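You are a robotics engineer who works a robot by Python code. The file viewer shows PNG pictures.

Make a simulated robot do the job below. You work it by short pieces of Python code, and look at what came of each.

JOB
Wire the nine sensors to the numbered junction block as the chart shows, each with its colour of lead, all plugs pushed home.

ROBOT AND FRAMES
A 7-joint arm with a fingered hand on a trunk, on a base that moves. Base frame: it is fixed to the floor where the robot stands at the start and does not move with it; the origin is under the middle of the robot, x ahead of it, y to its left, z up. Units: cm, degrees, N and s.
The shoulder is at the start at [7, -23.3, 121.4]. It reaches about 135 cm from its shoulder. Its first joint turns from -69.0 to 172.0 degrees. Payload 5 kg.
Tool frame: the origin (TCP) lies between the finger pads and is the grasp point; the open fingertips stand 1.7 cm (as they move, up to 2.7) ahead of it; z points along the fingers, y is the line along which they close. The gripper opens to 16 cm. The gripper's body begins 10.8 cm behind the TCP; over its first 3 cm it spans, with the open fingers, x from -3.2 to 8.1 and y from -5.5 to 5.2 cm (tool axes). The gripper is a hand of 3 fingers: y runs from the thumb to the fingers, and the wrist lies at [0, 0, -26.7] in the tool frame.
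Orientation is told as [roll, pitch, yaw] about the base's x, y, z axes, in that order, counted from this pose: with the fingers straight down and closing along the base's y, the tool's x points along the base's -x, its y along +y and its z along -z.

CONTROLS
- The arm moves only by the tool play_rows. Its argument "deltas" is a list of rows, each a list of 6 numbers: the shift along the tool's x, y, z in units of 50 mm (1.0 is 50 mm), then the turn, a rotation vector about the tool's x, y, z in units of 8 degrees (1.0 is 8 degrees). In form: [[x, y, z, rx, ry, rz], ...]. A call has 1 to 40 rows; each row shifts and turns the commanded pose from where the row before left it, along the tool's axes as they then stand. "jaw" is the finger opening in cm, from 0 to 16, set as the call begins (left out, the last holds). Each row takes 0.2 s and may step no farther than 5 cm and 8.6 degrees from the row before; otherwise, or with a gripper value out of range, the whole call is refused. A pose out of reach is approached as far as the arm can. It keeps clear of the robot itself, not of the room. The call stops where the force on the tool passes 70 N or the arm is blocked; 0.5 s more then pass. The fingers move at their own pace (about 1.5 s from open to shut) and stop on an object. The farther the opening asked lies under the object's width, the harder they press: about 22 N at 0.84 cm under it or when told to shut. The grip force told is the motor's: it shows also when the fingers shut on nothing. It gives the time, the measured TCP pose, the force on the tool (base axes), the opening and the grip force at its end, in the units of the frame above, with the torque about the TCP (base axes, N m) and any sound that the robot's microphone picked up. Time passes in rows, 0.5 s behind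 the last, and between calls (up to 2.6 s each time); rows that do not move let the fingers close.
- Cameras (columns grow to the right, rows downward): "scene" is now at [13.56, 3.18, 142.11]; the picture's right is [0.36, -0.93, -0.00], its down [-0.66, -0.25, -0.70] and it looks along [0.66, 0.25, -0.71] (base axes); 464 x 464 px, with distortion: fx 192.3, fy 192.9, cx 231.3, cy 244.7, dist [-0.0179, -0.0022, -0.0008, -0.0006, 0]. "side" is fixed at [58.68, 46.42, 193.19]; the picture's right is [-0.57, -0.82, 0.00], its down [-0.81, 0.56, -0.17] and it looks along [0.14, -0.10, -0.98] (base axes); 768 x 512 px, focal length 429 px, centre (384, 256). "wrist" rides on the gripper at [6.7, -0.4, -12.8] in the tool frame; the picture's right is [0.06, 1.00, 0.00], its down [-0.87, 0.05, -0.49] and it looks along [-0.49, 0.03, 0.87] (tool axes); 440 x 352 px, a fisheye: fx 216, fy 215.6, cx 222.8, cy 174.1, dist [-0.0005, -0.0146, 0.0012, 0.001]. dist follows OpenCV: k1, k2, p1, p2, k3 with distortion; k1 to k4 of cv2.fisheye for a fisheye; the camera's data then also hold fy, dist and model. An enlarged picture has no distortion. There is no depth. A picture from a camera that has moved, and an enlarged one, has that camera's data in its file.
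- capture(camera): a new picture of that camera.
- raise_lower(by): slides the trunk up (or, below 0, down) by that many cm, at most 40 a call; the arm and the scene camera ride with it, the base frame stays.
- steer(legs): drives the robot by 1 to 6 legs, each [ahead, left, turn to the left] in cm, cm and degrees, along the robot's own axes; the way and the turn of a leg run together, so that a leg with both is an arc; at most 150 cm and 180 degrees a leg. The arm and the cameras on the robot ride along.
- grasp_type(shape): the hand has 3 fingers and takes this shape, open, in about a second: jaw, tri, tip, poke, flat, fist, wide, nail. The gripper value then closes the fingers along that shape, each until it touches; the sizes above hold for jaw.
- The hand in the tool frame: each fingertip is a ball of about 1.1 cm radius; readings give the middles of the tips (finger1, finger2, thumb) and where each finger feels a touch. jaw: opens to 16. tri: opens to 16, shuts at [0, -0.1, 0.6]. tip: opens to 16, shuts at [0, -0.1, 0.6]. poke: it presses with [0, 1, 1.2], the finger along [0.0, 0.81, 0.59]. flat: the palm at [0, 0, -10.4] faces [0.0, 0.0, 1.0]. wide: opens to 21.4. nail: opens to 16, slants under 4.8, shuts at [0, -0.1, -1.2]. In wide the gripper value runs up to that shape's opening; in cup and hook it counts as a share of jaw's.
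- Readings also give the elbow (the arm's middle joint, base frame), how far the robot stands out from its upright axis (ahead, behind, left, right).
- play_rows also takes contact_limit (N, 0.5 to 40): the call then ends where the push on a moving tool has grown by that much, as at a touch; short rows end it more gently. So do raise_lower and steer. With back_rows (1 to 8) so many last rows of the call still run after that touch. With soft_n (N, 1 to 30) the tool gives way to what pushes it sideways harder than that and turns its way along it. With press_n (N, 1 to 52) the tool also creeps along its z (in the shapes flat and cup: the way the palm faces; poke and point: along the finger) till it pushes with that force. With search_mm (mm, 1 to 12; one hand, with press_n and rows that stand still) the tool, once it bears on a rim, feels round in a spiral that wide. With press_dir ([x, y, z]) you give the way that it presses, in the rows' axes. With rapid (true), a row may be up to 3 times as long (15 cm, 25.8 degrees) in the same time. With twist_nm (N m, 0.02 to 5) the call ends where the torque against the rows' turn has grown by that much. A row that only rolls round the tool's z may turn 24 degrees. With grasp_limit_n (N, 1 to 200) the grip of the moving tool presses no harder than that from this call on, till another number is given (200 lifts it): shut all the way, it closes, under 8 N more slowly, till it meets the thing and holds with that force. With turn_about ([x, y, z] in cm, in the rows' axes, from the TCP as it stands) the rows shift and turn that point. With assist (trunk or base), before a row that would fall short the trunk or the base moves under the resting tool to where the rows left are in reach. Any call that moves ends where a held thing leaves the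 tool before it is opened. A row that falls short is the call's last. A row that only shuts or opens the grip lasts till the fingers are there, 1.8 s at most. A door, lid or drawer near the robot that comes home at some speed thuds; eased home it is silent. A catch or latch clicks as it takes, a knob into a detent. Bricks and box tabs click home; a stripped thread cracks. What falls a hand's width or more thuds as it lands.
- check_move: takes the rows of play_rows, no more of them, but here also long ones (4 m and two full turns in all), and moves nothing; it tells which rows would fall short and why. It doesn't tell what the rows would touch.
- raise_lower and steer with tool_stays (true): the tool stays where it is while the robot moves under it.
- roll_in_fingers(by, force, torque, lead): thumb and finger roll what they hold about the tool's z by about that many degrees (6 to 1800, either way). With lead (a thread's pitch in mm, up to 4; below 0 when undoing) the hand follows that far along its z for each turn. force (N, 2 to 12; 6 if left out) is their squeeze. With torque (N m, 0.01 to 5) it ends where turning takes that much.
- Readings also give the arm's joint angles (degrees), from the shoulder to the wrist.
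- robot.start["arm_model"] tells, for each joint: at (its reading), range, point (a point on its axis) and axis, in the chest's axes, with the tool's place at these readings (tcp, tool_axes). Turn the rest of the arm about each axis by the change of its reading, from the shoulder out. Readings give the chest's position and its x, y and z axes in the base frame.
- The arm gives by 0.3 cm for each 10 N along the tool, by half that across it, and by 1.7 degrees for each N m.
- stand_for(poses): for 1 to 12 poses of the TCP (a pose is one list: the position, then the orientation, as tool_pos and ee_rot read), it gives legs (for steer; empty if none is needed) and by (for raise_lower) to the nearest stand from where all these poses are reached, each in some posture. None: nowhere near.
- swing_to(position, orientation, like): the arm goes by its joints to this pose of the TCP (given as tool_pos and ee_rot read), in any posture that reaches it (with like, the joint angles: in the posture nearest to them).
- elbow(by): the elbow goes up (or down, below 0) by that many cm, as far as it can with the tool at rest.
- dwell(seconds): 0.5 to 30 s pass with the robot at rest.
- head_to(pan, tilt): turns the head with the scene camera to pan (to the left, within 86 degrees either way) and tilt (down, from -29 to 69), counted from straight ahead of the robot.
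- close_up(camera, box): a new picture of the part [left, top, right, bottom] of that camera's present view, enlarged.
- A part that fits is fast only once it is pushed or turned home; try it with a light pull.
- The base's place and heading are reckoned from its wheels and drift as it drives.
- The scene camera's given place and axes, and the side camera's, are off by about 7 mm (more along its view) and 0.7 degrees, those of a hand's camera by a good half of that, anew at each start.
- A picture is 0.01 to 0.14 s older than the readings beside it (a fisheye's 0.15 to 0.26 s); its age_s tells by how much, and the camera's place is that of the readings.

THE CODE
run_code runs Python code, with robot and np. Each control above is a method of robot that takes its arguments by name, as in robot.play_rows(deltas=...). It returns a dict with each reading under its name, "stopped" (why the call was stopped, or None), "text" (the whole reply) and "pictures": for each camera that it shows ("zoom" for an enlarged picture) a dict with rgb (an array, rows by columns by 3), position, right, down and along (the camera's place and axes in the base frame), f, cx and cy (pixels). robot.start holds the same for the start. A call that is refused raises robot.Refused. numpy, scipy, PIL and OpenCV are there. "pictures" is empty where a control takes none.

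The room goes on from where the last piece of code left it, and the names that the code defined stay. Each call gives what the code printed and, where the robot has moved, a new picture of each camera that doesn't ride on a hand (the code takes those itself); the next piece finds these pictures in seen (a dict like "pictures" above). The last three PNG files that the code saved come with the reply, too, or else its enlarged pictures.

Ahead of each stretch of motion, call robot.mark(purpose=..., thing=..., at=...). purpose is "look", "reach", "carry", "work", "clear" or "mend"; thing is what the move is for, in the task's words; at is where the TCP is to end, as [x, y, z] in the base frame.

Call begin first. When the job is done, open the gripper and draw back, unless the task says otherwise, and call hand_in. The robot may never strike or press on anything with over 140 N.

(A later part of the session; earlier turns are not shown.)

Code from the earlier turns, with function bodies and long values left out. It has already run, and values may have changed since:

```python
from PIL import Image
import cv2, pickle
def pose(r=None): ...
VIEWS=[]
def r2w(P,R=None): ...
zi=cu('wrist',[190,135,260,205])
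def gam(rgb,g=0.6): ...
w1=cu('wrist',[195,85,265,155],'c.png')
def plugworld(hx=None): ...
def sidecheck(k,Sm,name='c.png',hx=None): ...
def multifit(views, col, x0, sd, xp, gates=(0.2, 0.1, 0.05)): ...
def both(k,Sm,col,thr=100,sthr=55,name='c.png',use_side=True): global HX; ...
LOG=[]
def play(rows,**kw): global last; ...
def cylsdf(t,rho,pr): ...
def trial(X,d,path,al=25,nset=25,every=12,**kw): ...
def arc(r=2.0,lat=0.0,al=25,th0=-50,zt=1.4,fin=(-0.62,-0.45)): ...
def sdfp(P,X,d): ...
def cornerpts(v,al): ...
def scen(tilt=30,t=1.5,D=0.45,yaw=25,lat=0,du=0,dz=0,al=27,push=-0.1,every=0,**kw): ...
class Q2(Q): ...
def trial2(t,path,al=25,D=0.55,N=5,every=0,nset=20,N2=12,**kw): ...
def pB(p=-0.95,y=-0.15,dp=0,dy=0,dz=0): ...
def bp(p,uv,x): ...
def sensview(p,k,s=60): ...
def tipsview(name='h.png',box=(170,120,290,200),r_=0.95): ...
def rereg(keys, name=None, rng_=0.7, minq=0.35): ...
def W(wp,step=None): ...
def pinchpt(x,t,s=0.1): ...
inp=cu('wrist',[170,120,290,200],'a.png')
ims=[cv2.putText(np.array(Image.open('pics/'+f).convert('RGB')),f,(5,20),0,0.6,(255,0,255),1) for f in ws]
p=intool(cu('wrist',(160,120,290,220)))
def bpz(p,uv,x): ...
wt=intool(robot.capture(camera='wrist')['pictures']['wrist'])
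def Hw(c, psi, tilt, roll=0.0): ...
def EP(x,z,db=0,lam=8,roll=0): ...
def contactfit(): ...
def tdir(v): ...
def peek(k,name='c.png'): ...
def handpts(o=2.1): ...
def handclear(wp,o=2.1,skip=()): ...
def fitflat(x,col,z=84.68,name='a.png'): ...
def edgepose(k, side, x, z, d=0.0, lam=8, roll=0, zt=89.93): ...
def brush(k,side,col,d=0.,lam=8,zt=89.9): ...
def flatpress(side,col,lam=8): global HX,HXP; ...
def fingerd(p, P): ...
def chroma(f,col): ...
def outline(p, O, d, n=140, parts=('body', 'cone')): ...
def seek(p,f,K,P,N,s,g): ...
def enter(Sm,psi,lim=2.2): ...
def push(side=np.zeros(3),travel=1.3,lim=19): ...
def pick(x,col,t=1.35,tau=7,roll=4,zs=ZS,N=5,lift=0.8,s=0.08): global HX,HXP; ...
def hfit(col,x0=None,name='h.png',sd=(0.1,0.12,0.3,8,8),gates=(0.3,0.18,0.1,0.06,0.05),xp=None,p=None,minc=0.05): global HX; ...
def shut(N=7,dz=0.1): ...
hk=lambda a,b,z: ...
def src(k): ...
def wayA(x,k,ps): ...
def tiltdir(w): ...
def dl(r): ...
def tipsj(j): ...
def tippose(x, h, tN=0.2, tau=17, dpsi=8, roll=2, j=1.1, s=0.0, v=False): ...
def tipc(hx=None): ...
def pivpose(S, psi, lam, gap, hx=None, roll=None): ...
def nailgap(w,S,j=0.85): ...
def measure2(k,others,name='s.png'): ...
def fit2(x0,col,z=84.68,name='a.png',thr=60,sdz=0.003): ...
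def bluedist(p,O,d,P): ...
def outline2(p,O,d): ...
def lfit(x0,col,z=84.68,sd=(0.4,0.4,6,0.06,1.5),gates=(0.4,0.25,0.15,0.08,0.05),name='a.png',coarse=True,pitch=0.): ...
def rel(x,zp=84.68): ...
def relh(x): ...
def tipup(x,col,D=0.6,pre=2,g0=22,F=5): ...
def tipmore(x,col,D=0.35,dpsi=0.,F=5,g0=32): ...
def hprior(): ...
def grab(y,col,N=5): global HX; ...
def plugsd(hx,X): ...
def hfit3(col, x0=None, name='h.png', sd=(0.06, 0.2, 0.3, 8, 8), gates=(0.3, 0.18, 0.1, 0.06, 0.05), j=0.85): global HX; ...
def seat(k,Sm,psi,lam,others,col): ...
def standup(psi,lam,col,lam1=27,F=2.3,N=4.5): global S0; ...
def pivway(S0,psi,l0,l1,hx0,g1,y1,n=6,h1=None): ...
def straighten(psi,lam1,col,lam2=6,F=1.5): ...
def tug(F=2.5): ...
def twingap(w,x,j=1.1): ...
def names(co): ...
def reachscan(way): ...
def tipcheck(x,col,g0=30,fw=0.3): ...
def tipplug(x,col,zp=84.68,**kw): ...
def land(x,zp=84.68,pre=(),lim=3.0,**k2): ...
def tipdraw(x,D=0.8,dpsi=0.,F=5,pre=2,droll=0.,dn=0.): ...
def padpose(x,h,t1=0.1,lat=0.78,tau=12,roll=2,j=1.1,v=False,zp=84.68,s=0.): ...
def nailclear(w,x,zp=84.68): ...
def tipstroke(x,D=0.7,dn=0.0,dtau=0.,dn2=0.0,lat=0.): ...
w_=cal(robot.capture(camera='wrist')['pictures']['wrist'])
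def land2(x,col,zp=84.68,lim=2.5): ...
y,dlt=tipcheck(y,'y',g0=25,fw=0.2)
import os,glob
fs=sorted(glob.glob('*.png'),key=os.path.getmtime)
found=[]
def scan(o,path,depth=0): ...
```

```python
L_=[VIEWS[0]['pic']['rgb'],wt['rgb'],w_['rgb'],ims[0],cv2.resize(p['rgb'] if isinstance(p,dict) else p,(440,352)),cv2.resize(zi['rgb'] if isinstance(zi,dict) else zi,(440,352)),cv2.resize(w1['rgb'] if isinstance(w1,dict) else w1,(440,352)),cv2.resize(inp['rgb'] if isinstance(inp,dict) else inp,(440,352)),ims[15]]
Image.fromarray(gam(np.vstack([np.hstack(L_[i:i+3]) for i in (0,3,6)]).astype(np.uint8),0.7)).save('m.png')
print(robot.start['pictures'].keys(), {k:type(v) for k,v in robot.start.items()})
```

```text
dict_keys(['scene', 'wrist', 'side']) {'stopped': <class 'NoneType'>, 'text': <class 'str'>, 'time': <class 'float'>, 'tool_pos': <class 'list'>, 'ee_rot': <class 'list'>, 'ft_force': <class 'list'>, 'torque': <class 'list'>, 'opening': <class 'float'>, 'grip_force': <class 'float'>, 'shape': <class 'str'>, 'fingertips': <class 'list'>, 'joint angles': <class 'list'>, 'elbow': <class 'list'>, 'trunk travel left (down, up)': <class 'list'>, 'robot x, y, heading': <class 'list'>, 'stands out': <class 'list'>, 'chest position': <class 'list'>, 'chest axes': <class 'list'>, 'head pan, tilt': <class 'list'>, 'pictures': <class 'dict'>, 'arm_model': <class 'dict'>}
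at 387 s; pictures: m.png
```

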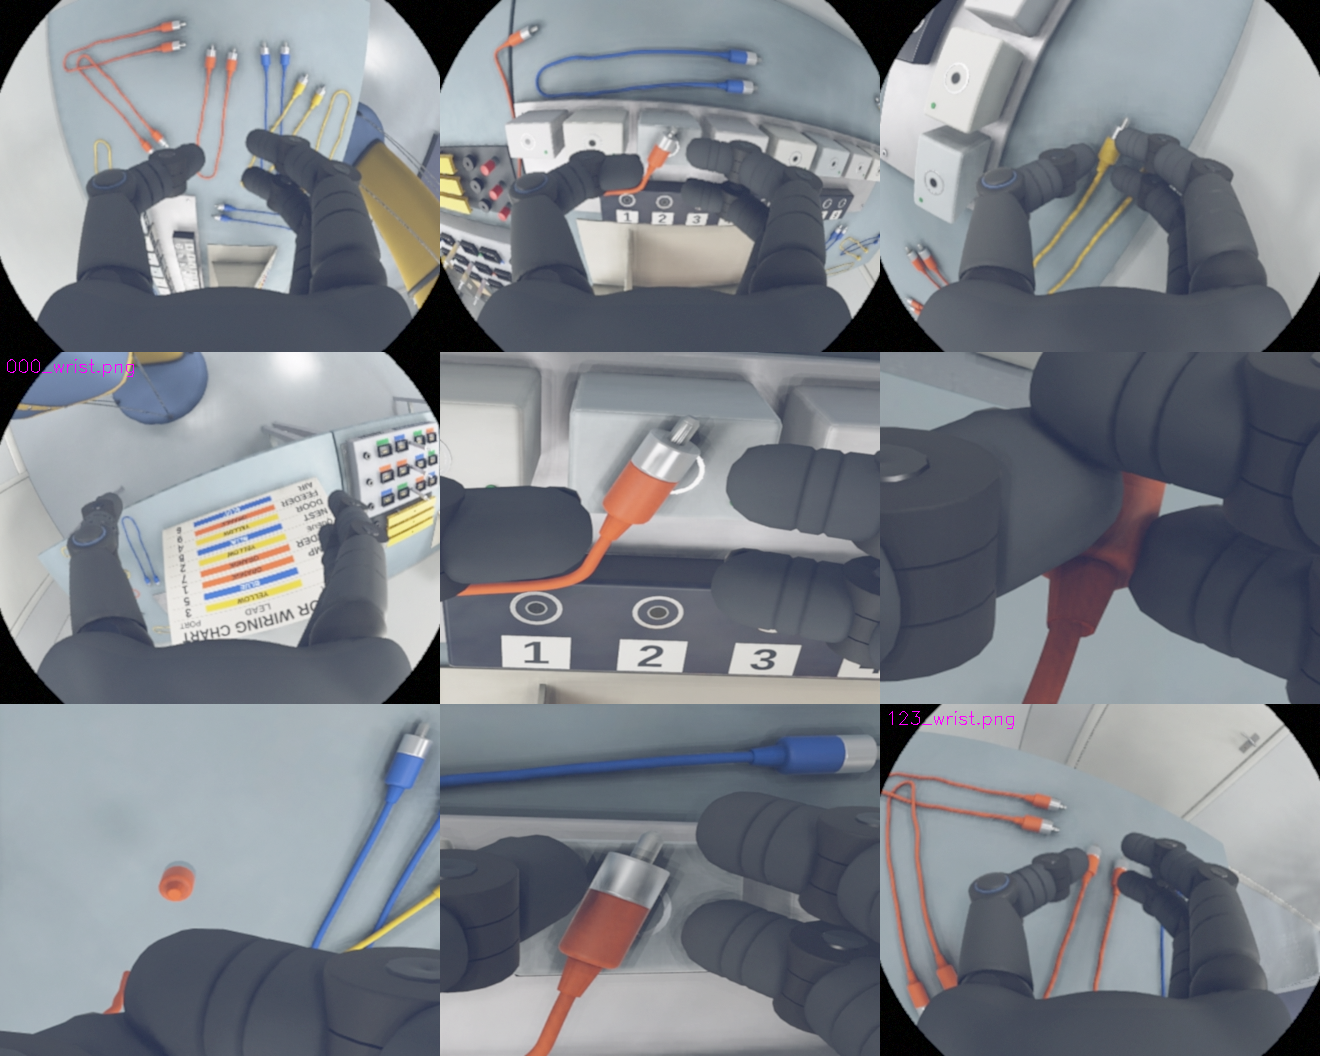

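```python
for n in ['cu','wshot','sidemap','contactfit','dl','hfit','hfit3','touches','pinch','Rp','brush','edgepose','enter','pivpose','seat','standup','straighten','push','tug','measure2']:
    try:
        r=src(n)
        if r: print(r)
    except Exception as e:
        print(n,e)
s=robot.capture(camera='side')['pictures']['side'];Image.fromarray(s['rgb']).resize((1536,1024)).save('s.png')
s=robot.capture(camera='wrist')['pictures']['wrist'];Image.fromarray(s['rgb']).resize((880,704)).save('w.png')
s=robot.capture(camera='scene')['pictures']['scene'];Image.fromarray(s['rgb']).resize((928,928)).save('c.png')
```

```text
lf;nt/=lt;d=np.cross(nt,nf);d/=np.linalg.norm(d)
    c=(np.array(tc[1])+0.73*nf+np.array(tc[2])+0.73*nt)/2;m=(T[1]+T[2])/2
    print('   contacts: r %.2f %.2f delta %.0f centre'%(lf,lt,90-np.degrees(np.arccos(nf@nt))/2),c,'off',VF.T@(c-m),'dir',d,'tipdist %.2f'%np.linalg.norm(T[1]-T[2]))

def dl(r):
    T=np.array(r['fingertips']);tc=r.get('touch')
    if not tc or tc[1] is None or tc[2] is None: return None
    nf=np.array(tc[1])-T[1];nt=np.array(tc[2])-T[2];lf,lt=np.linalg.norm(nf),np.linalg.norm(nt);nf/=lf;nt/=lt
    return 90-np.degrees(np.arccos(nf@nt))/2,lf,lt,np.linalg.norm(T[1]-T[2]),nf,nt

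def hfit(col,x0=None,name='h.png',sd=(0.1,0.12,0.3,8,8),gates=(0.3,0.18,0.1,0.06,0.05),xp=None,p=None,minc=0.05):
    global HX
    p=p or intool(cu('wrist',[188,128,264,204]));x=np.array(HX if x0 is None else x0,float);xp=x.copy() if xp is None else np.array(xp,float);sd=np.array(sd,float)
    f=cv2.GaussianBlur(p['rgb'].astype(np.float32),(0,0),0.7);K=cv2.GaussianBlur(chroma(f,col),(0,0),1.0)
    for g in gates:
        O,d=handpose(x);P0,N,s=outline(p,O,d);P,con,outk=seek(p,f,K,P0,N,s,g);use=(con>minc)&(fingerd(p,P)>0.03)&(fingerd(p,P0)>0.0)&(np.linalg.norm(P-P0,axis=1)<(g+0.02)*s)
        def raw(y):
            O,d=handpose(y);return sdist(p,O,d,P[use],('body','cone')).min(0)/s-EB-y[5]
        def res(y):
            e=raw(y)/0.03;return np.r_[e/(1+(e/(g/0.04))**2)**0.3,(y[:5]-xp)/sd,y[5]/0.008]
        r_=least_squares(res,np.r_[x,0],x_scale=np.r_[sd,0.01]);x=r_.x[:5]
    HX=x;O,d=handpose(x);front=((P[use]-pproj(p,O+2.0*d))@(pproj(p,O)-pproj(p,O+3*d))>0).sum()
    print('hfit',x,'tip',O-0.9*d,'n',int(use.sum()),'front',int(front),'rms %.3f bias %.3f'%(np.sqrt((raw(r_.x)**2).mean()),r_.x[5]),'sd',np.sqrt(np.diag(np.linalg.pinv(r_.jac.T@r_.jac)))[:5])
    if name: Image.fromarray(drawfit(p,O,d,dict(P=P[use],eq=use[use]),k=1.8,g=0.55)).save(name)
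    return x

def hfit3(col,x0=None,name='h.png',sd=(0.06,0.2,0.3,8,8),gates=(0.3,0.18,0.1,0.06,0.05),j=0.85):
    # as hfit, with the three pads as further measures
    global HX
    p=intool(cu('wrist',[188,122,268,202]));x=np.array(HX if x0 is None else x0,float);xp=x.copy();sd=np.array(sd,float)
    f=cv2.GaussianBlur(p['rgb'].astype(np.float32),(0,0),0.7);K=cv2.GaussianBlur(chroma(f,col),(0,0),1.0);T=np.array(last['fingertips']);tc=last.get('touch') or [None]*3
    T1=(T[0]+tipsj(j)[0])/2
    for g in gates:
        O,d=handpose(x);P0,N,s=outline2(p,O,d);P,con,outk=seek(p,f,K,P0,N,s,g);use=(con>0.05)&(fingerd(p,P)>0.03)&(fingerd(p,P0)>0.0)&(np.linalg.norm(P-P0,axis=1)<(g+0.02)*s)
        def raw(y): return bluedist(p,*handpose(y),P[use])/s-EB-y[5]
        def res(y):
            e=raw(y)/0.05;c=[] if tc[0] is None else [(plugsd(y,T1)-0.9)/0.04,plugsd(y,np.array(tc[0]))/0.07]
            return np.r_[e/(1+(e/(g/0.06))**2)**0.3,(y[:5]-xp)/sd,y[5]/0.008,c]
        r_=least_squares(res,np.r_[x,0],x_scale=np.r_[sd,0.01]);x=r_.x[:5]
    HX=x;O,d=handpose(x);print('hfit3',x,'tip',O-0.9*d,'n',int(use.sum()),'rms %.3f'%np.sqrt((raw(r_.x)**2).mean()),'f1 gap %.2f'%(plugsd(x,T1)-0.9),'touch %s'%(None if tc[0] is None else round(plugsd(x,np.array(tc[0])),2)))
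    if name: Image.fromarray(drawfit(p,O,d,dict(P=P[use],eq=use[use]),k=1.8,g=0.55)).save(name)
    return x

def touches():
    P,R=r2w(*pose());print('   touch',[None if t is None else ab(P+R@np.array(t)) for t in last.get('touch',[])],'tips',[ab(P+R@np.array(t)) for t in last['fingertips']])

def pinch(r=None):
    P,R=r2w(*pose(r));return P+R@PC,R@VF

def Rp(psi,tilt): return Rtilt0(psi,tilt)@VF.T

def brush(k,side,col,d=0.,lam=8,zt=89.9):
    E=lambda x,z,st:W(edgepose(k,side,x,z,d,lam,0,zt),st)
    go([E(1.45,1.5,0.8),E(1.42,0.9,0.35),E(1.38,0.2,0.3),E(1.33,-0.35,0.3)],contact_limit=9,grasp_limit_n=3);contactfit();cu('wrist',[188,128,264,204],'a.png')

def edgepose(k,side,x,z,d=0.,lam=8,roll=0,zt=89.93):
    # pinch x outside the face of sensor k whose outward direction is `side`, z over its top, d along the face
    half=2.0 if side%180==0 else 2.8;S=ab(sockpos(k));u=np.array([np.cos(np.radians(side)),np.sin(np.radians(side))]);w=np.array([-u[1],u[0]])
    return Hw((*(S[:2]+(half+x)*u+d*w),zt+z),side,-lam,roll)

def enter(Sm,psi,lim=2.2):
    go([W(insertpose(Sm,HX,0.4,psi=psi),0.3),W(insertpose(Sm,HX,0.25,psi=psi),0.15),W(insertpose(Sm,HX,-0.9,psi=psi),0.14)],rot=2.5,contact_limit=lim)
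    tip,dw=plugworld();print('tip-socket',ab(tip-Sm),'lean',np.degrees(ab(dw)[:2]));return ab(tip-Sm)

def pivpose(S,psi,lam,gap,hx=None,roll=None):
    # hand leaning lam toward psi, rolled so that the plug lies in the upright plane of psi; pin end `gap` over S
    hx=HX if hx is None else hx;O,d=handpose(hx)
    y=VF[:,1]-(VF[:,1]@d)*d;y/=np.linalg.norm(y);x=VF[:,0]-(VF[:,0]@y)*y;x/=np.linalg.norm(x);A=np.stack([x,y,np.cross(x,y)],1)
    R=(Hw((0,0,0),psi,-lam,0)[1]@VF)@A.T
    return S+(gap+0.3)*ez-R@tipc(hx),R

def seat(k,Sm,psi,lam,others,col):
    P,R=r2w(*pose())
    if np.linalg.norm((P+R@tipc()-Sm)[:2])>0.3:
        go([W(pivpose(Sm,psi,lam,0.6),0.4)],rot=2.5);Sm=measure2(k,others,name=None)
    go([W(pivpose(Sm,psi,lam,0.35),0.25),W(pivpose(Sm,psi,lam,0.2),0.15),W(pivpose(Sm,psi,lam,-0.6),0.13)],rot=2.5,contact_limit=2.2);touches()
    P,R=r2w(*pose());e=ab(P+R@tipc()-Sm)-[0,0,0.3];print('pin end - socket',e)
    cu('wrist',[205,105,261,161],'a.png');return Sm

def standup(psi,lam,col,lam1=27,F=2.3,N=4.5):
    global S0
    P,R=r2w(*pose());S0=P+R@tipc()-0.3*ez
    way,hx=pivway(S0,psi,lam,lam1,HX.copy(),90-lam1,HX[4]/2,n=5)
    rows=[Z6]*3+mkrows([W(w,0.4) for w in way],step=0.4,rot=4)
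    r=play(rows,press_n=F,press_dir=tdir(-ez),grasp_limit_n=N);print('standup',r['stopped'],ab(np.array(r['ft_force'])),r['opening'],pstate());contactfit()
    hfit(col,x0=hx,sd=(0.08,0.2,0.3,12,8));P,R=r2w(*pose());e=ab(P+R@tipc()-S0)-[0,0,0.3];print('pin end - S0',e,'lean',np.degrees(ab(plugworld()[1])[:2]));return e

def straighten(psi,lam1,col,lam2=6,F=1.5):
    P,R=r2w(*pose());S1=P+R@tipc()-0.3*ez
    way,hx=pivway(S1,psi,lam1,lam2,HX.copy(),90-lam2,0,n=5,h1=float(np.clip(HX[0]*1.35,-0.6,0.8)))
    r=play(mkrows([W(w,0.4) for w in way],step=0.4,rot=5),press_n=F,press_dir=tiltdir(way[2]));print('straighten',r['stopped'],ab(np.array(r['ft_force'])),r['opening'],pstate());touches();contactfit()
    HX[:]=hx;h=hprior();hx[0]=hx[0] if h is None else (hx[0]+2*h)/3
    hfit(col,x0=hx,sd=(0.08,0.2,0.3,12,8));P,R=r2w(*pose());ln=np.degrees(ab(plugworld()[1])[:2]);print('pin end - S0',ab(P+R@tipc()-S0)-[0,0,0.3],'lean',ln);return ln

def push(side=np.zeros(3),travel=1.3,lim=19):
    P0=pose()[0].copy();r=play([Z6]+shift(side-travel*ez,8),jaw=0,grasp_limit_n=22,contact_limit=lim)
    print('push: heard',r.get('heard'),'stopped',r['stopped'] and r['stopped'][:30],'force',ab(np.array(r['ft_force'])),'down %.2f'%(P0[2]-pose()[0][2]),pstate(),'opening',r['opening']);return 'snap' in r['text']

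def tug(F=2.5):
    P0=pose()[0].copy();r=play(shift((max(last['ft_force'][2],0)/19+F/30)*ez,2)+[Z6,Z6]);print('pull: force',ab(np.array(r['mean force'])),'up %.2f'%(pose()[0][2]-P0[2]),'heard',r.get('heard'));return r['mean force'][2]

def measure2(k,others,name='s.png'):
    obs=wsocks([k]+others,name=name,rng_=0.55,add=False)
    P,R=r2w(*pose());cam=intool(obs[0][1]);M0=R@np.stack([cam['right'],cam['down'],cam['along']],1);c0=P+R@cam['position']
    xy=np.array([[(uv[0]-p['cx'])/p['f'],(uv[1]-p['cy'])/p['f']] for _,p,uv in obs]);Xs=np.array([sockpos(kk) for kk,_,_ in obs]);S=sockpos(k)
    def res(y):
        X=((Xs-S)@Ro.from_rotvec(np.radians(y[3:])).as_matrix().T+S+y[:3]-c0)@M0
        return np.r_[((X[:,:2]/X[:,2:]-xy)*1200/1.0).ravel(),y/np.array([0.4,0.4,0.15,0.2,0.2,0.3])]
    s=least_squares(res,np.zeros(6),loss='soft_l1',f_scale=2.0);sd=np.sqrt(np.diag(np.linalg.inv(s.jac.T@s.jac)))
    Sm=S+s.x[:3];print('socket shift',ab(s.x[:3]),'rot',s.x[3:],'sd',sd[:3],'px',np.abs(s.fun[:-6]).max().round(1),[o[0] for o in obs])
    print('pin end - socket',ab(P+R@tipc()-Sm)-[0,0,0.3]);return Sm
at 387 s; pictures: s.png, w.png, c.png
```

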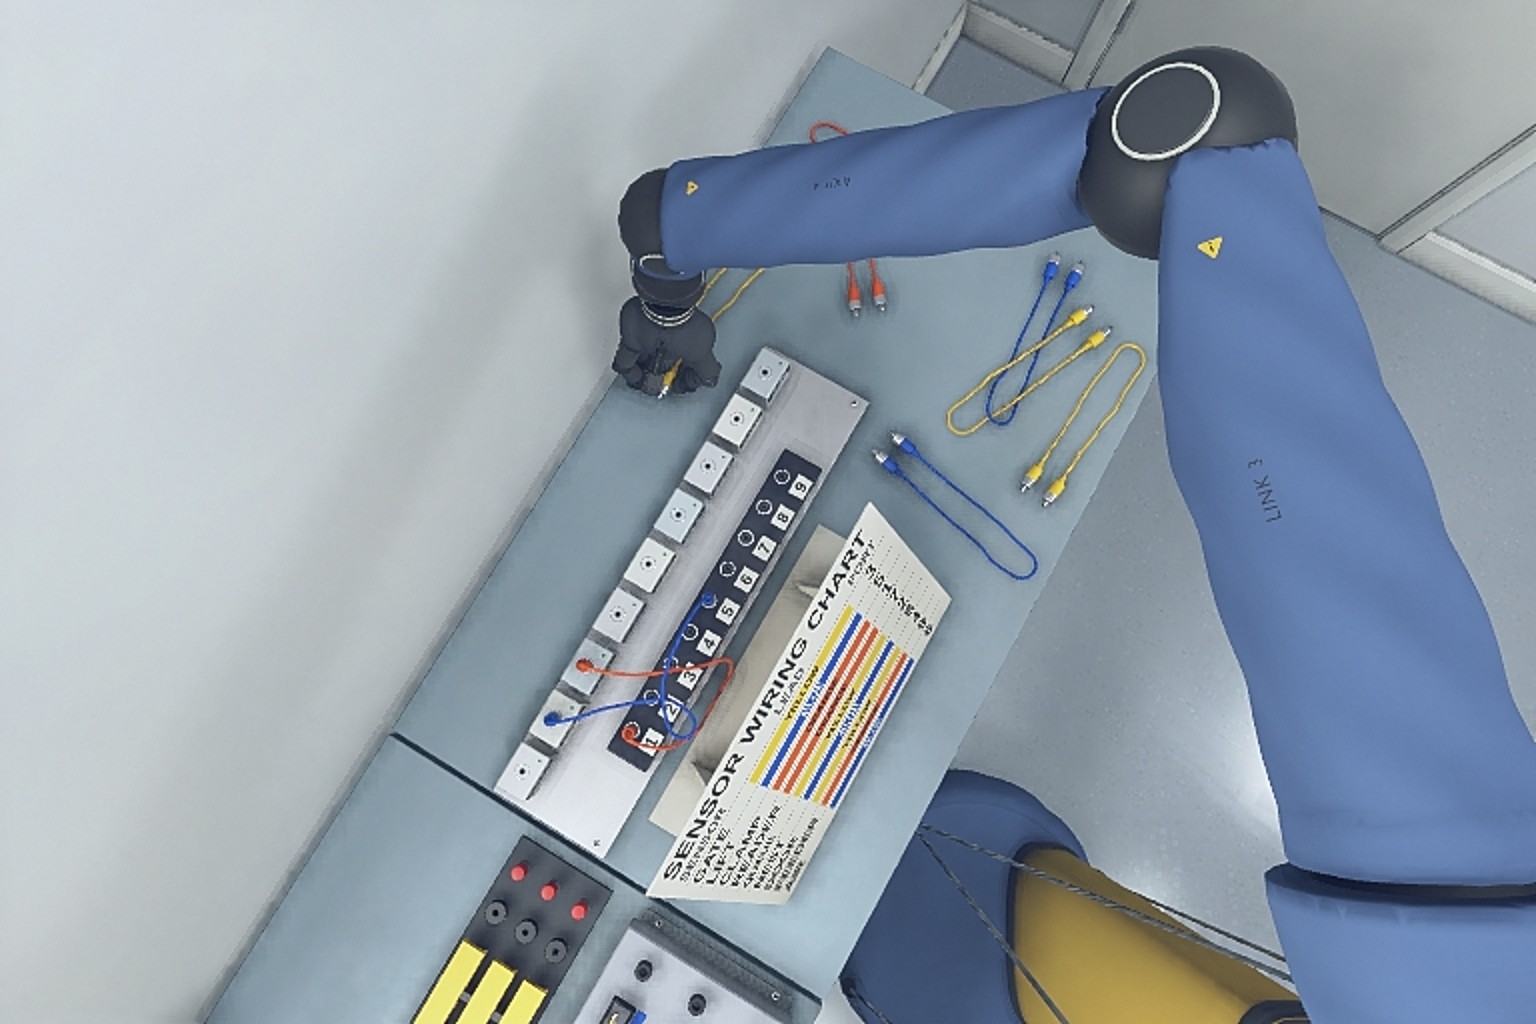

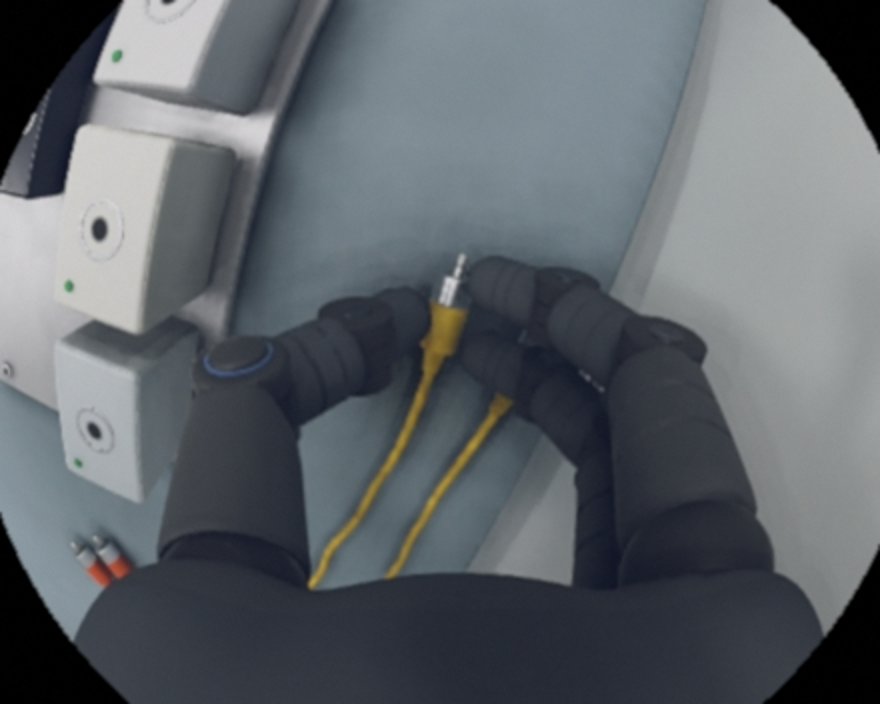

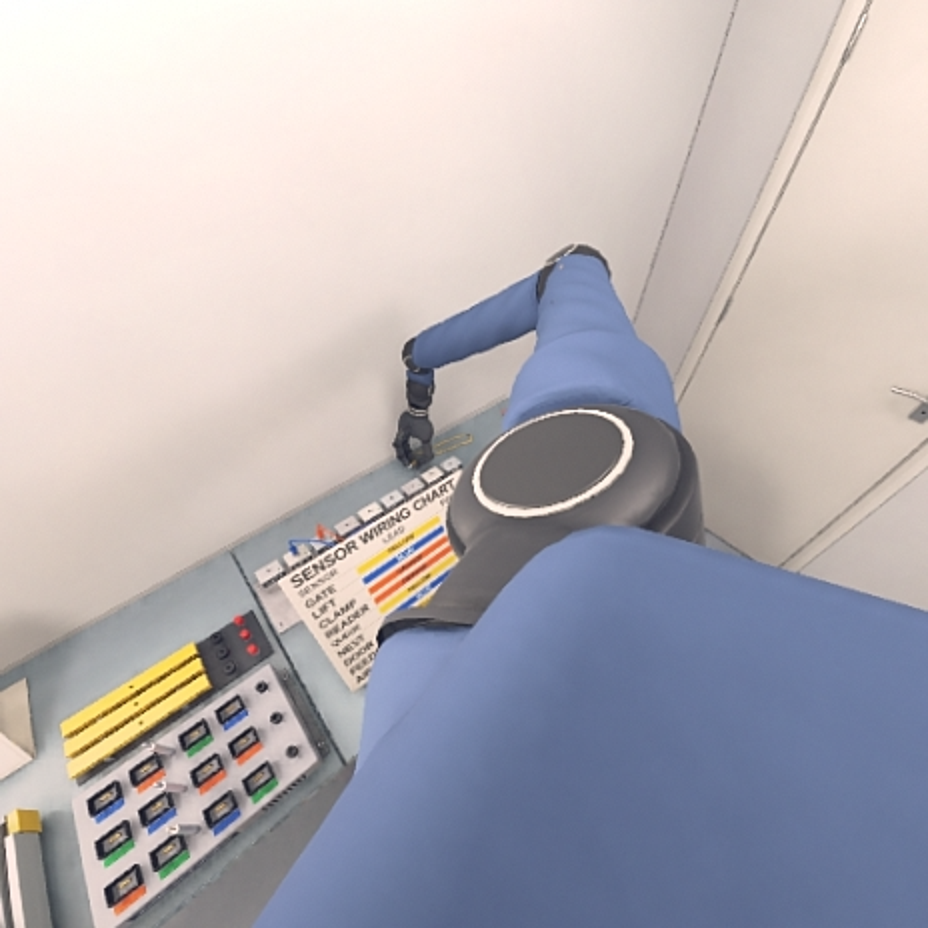

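```python
for k in list(range(61,108)):
    r=LOG[k];R=r2w(*pose(r))[1] if False else None
    print(k,r['time'],'F',r['ft_force'],'op',r['opening'],'g',r['grip_force'],r['fingertips'],r.get('touch'))
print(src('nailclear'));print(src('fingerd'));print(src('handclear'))
```

```text
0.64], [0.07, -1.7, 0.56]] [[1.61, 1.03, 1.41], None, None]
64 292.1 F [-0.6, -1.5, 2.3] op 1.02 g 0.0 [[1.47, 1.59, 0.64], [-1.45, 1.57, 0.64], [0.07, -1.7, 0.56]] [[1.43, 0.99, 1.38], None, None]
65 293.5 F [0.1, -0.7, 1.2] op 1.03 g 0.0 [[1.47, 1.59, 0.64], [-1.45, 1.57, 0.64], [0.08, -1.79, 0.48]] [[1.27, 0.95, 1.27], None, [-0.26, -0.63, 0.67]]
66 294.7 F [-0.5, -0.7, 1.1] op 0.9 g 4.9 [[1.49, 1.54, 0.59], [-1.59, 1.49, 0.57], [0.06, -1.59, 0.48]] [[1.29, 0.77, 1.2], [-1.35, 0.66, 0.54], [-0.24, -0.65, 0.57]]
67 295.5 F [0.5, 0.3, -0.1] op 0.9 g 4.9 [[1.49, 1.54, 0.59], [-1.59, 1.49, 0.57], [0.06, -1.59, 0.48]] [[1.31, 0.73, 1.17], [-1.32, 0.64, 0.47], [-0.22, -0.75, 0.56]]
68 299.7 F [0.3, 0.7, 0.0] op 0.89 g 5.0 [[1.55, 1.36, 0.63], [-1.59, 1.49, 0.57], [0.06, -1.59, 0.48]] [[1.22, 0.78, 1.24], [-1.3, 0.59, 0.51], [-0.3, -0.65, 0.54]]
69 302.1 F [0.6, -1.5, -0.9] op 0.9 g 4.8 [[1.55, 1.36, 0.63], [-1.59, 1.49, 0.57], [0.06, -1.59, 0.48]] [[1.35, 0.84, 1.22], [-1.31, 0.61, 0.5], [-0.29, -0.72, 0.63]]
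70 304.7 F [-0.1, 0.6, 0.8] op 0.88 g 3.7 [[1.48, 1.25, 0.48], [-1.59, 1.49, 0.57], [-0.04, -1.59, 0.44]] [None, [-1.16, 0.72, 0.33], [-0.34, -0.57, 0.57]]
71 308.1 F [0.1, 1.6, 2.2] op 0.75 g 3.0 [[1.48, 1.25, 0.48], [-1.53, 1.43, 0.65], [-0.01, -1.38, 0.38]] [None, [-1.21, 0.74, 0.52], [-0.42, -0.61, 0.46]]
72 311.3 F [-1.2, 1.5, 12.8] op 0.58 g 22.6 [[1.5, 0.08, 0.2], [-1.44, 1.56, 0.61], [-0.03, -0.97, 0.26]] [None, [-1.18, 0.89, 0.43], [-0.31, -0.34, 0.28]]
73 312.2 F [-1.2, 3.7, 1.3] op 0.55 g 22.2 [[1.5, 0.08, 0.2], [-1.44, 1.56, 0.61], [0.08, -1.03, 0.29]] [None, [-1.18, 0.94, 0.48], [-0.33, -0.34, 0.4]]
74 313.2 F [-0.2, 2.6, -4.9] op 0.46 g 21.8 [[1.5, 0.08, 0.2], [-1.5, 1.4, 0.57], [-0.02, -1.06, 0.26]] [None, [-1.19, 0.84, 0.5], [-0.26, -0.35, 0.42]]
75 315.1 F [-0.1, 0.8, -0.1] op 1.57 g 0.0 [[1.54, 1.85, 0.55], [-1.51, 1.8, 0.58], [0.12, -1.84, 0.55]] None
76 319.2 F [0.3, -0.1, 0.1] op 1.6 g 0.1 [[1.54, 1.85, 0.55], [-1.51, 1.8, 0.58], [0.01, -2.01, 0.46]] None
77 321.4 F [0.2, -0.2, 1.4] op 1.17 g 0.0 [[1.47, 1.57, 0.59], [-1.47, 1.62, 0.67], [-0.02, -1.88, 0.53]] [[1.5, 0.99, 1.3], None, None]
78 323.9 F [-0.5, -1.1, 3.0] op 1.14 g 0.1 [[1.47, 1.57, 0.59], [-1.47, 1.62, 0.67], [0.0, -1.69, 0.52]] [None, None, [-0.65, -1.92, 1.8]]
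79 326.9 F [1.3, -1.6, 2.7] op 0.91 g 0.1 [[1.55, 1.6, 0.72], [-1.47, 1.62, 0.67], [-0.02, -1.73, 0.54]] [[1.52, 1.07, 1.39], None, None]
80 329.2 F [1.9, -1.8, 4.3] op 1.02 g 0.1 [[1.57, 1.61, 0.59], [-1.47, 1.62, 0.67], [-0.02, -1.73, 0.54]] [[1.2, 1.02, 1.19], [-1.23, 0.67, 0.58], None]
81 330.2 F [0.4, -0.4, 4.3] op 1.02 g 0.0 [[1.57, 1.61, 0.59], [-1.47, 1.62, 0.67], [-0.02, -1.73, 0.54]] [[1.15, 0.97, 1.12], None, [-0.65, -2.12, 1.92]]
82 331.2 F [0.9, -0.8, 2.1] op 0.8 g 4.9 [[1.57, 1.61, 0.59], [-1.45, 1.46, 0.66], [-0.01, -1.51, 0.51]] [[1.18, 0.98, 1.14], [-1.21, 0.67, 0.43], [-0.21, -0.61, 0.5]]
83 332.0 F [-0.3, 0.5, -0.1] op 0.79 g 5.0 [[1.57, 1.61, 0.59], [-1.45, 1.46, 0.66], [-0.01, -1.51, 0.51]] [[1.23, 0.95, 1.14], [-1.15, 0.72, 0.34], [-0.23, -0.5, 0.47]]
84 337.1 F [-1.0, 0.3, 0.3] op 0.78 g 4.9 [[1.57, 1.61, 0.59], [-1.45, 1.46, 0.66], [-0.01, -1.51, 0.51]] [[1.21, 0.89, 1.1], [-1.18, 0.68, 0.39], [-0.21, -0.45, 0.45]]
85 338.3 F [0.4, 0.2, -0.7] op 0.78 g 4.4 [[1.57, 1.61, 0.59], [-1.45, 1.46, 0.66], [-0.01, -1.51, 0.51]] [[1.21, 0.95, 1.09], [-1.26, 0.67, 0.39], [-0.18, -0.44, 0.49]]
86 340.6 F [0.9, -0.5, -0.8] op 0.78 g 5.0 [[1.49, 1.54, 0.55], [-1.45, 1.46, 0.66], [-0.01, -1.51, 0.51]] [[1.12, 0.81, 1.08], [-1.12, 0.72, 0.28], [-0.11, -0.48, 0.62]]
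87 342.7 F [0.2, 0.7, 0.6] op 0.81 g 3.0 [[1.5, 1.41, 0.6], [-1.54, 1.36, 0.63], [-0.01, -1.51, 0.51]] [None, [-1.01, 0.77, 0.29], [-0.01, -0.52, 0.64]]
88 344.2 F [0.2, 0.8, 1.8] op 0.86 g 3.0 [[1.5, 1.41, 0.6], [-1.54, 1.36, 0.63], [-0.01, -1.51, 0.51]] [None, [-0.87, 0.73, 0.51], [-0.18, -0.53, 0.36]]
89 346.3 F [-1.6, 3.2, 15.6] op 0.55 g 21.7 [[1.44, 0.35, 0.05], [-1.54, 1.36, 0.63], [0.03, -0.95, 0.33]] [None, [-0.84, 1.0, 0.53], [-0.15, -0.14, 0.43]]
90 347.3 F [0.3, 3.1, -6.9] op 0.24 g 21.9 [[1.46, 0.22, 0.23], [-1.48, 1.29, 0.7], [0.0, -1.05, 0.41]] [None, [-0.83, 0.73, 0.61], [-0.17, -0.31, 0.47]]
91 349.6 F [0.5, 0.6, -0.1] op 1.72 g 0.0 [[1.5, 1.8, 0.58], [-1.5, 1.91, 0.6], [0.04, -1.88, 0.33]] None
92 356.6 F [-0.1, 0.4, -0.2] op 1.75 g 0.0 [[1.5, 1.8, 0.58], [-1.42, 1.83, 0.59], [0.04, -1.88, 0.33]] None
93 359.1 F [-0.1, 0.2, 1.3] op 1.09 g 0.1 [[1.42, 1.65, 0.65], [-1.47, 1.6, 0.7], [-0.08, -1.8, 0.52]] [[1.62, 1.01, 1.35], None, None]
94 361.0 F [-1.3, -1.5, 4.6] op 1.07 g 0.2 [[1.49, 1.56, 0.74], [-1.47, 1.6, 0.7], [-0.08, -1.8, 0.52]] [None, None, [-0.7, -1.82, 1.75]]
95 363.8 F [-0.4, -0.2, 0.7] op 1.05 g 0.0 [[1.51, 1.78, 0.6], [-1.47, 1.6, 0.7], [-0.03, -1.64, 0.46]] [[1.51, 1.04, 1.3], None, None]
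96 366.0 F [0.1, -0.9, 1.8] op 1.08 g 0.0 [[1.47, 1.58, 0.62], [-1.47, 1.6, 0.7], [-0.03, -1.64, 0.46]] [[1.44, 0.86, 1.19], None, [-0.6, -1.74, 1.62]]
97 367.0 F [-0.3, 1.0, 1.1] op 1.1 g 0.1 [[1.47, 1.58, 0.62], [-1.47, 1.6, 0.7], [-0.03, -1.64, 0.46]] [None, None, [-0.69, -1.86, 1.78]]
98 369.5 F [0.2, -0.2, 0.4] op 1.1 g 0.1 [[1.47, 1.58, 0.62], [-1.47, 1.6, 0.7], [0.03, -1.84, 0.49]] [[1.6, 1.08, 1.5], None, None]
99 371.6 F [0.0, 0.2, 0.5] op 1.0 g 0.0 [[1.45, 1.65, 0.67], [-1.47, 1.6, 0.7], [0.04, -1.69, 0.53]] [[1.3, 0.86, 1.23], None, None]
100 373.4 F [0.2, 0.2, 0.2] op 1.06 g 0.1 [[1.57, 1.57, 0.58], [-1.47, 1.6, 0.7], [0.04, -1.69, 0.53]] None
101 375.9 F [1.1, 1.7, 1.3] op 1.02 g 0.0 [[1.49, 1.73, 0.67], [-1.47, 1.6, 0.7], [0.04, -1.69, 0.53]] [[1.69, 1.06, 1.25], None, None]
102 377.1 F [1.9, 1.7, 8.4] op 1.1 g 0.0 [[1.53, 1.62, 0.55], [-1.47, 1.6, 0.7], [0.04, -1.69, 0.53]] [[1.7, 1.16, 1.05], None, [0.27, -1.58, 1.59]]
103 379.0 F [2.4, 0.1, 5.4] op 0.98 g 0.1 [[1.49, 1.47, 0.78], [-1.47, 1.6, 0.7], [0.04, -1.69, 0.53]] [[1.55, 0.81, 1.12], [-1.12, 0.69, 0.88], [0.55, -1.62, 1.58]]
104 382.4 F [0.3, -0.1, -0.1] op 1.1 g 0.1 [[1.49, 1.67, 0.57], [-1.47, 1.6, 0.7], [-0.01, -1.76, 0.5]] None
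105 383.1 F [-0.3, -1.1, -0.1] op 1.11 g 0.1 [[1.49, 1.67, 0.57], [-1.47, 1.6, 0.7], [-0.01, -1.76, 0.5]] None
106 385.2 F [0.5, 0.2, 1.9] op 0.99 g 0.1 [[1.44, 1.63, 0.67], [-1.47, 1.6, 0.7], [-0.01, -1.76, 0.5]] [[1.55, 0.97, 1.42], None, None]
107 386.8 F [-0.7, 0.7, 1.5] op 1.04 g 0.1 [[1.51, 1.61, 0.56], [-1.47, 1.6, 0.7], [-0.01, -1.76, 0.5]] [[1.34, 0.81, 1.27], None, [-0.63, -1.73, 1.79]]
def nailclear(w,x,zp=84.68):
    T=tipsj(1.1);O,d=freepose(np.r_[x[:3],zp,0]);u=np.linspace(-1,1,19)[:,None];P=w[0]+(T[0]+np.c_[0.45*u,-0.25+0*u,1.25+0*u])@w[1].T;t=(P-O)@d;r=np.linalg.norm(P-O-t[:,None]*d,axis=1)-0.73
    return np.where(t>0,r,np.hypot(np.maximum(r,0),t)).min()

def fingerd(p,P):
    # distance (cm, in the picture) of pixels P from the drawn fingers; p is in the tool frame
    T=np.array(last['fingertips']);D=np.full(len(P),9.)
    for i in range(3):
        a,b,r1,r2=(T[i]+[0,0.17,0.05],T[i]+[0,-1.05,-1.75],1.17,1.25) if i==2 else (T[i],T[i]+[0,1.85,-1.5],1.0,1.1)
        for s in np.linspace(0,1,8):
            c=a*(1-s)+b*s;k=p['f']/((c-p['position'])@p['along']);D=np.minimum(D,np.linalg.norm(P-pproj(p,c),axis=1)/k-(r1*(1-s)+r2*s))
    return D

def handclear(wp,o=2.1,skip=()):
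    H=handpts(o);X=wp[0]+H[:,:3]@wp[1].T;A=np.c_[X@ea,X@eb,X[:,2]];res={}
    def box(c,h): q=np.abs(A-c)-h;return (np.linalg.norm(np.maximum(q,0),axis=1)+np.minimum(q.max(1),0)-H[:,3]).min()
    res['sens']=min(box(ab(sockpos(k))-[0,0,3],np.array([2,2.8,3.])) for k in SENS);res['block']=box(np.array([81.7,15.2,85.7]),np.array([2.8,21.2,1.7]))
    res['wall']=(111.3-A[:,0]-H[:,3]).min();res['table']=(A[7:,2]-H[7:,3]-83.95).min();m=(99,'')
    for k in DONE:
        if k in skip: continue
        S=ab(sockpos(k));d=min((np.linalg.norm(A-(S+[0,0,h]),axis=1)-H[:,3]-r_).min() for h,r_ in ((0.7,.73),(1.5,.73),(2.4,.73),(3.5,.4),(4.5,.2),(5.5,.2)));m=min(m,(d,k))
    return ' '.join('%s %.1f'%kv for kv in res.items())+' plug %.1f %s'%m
at 387 s; pictures: none, as the robot has not moved
```

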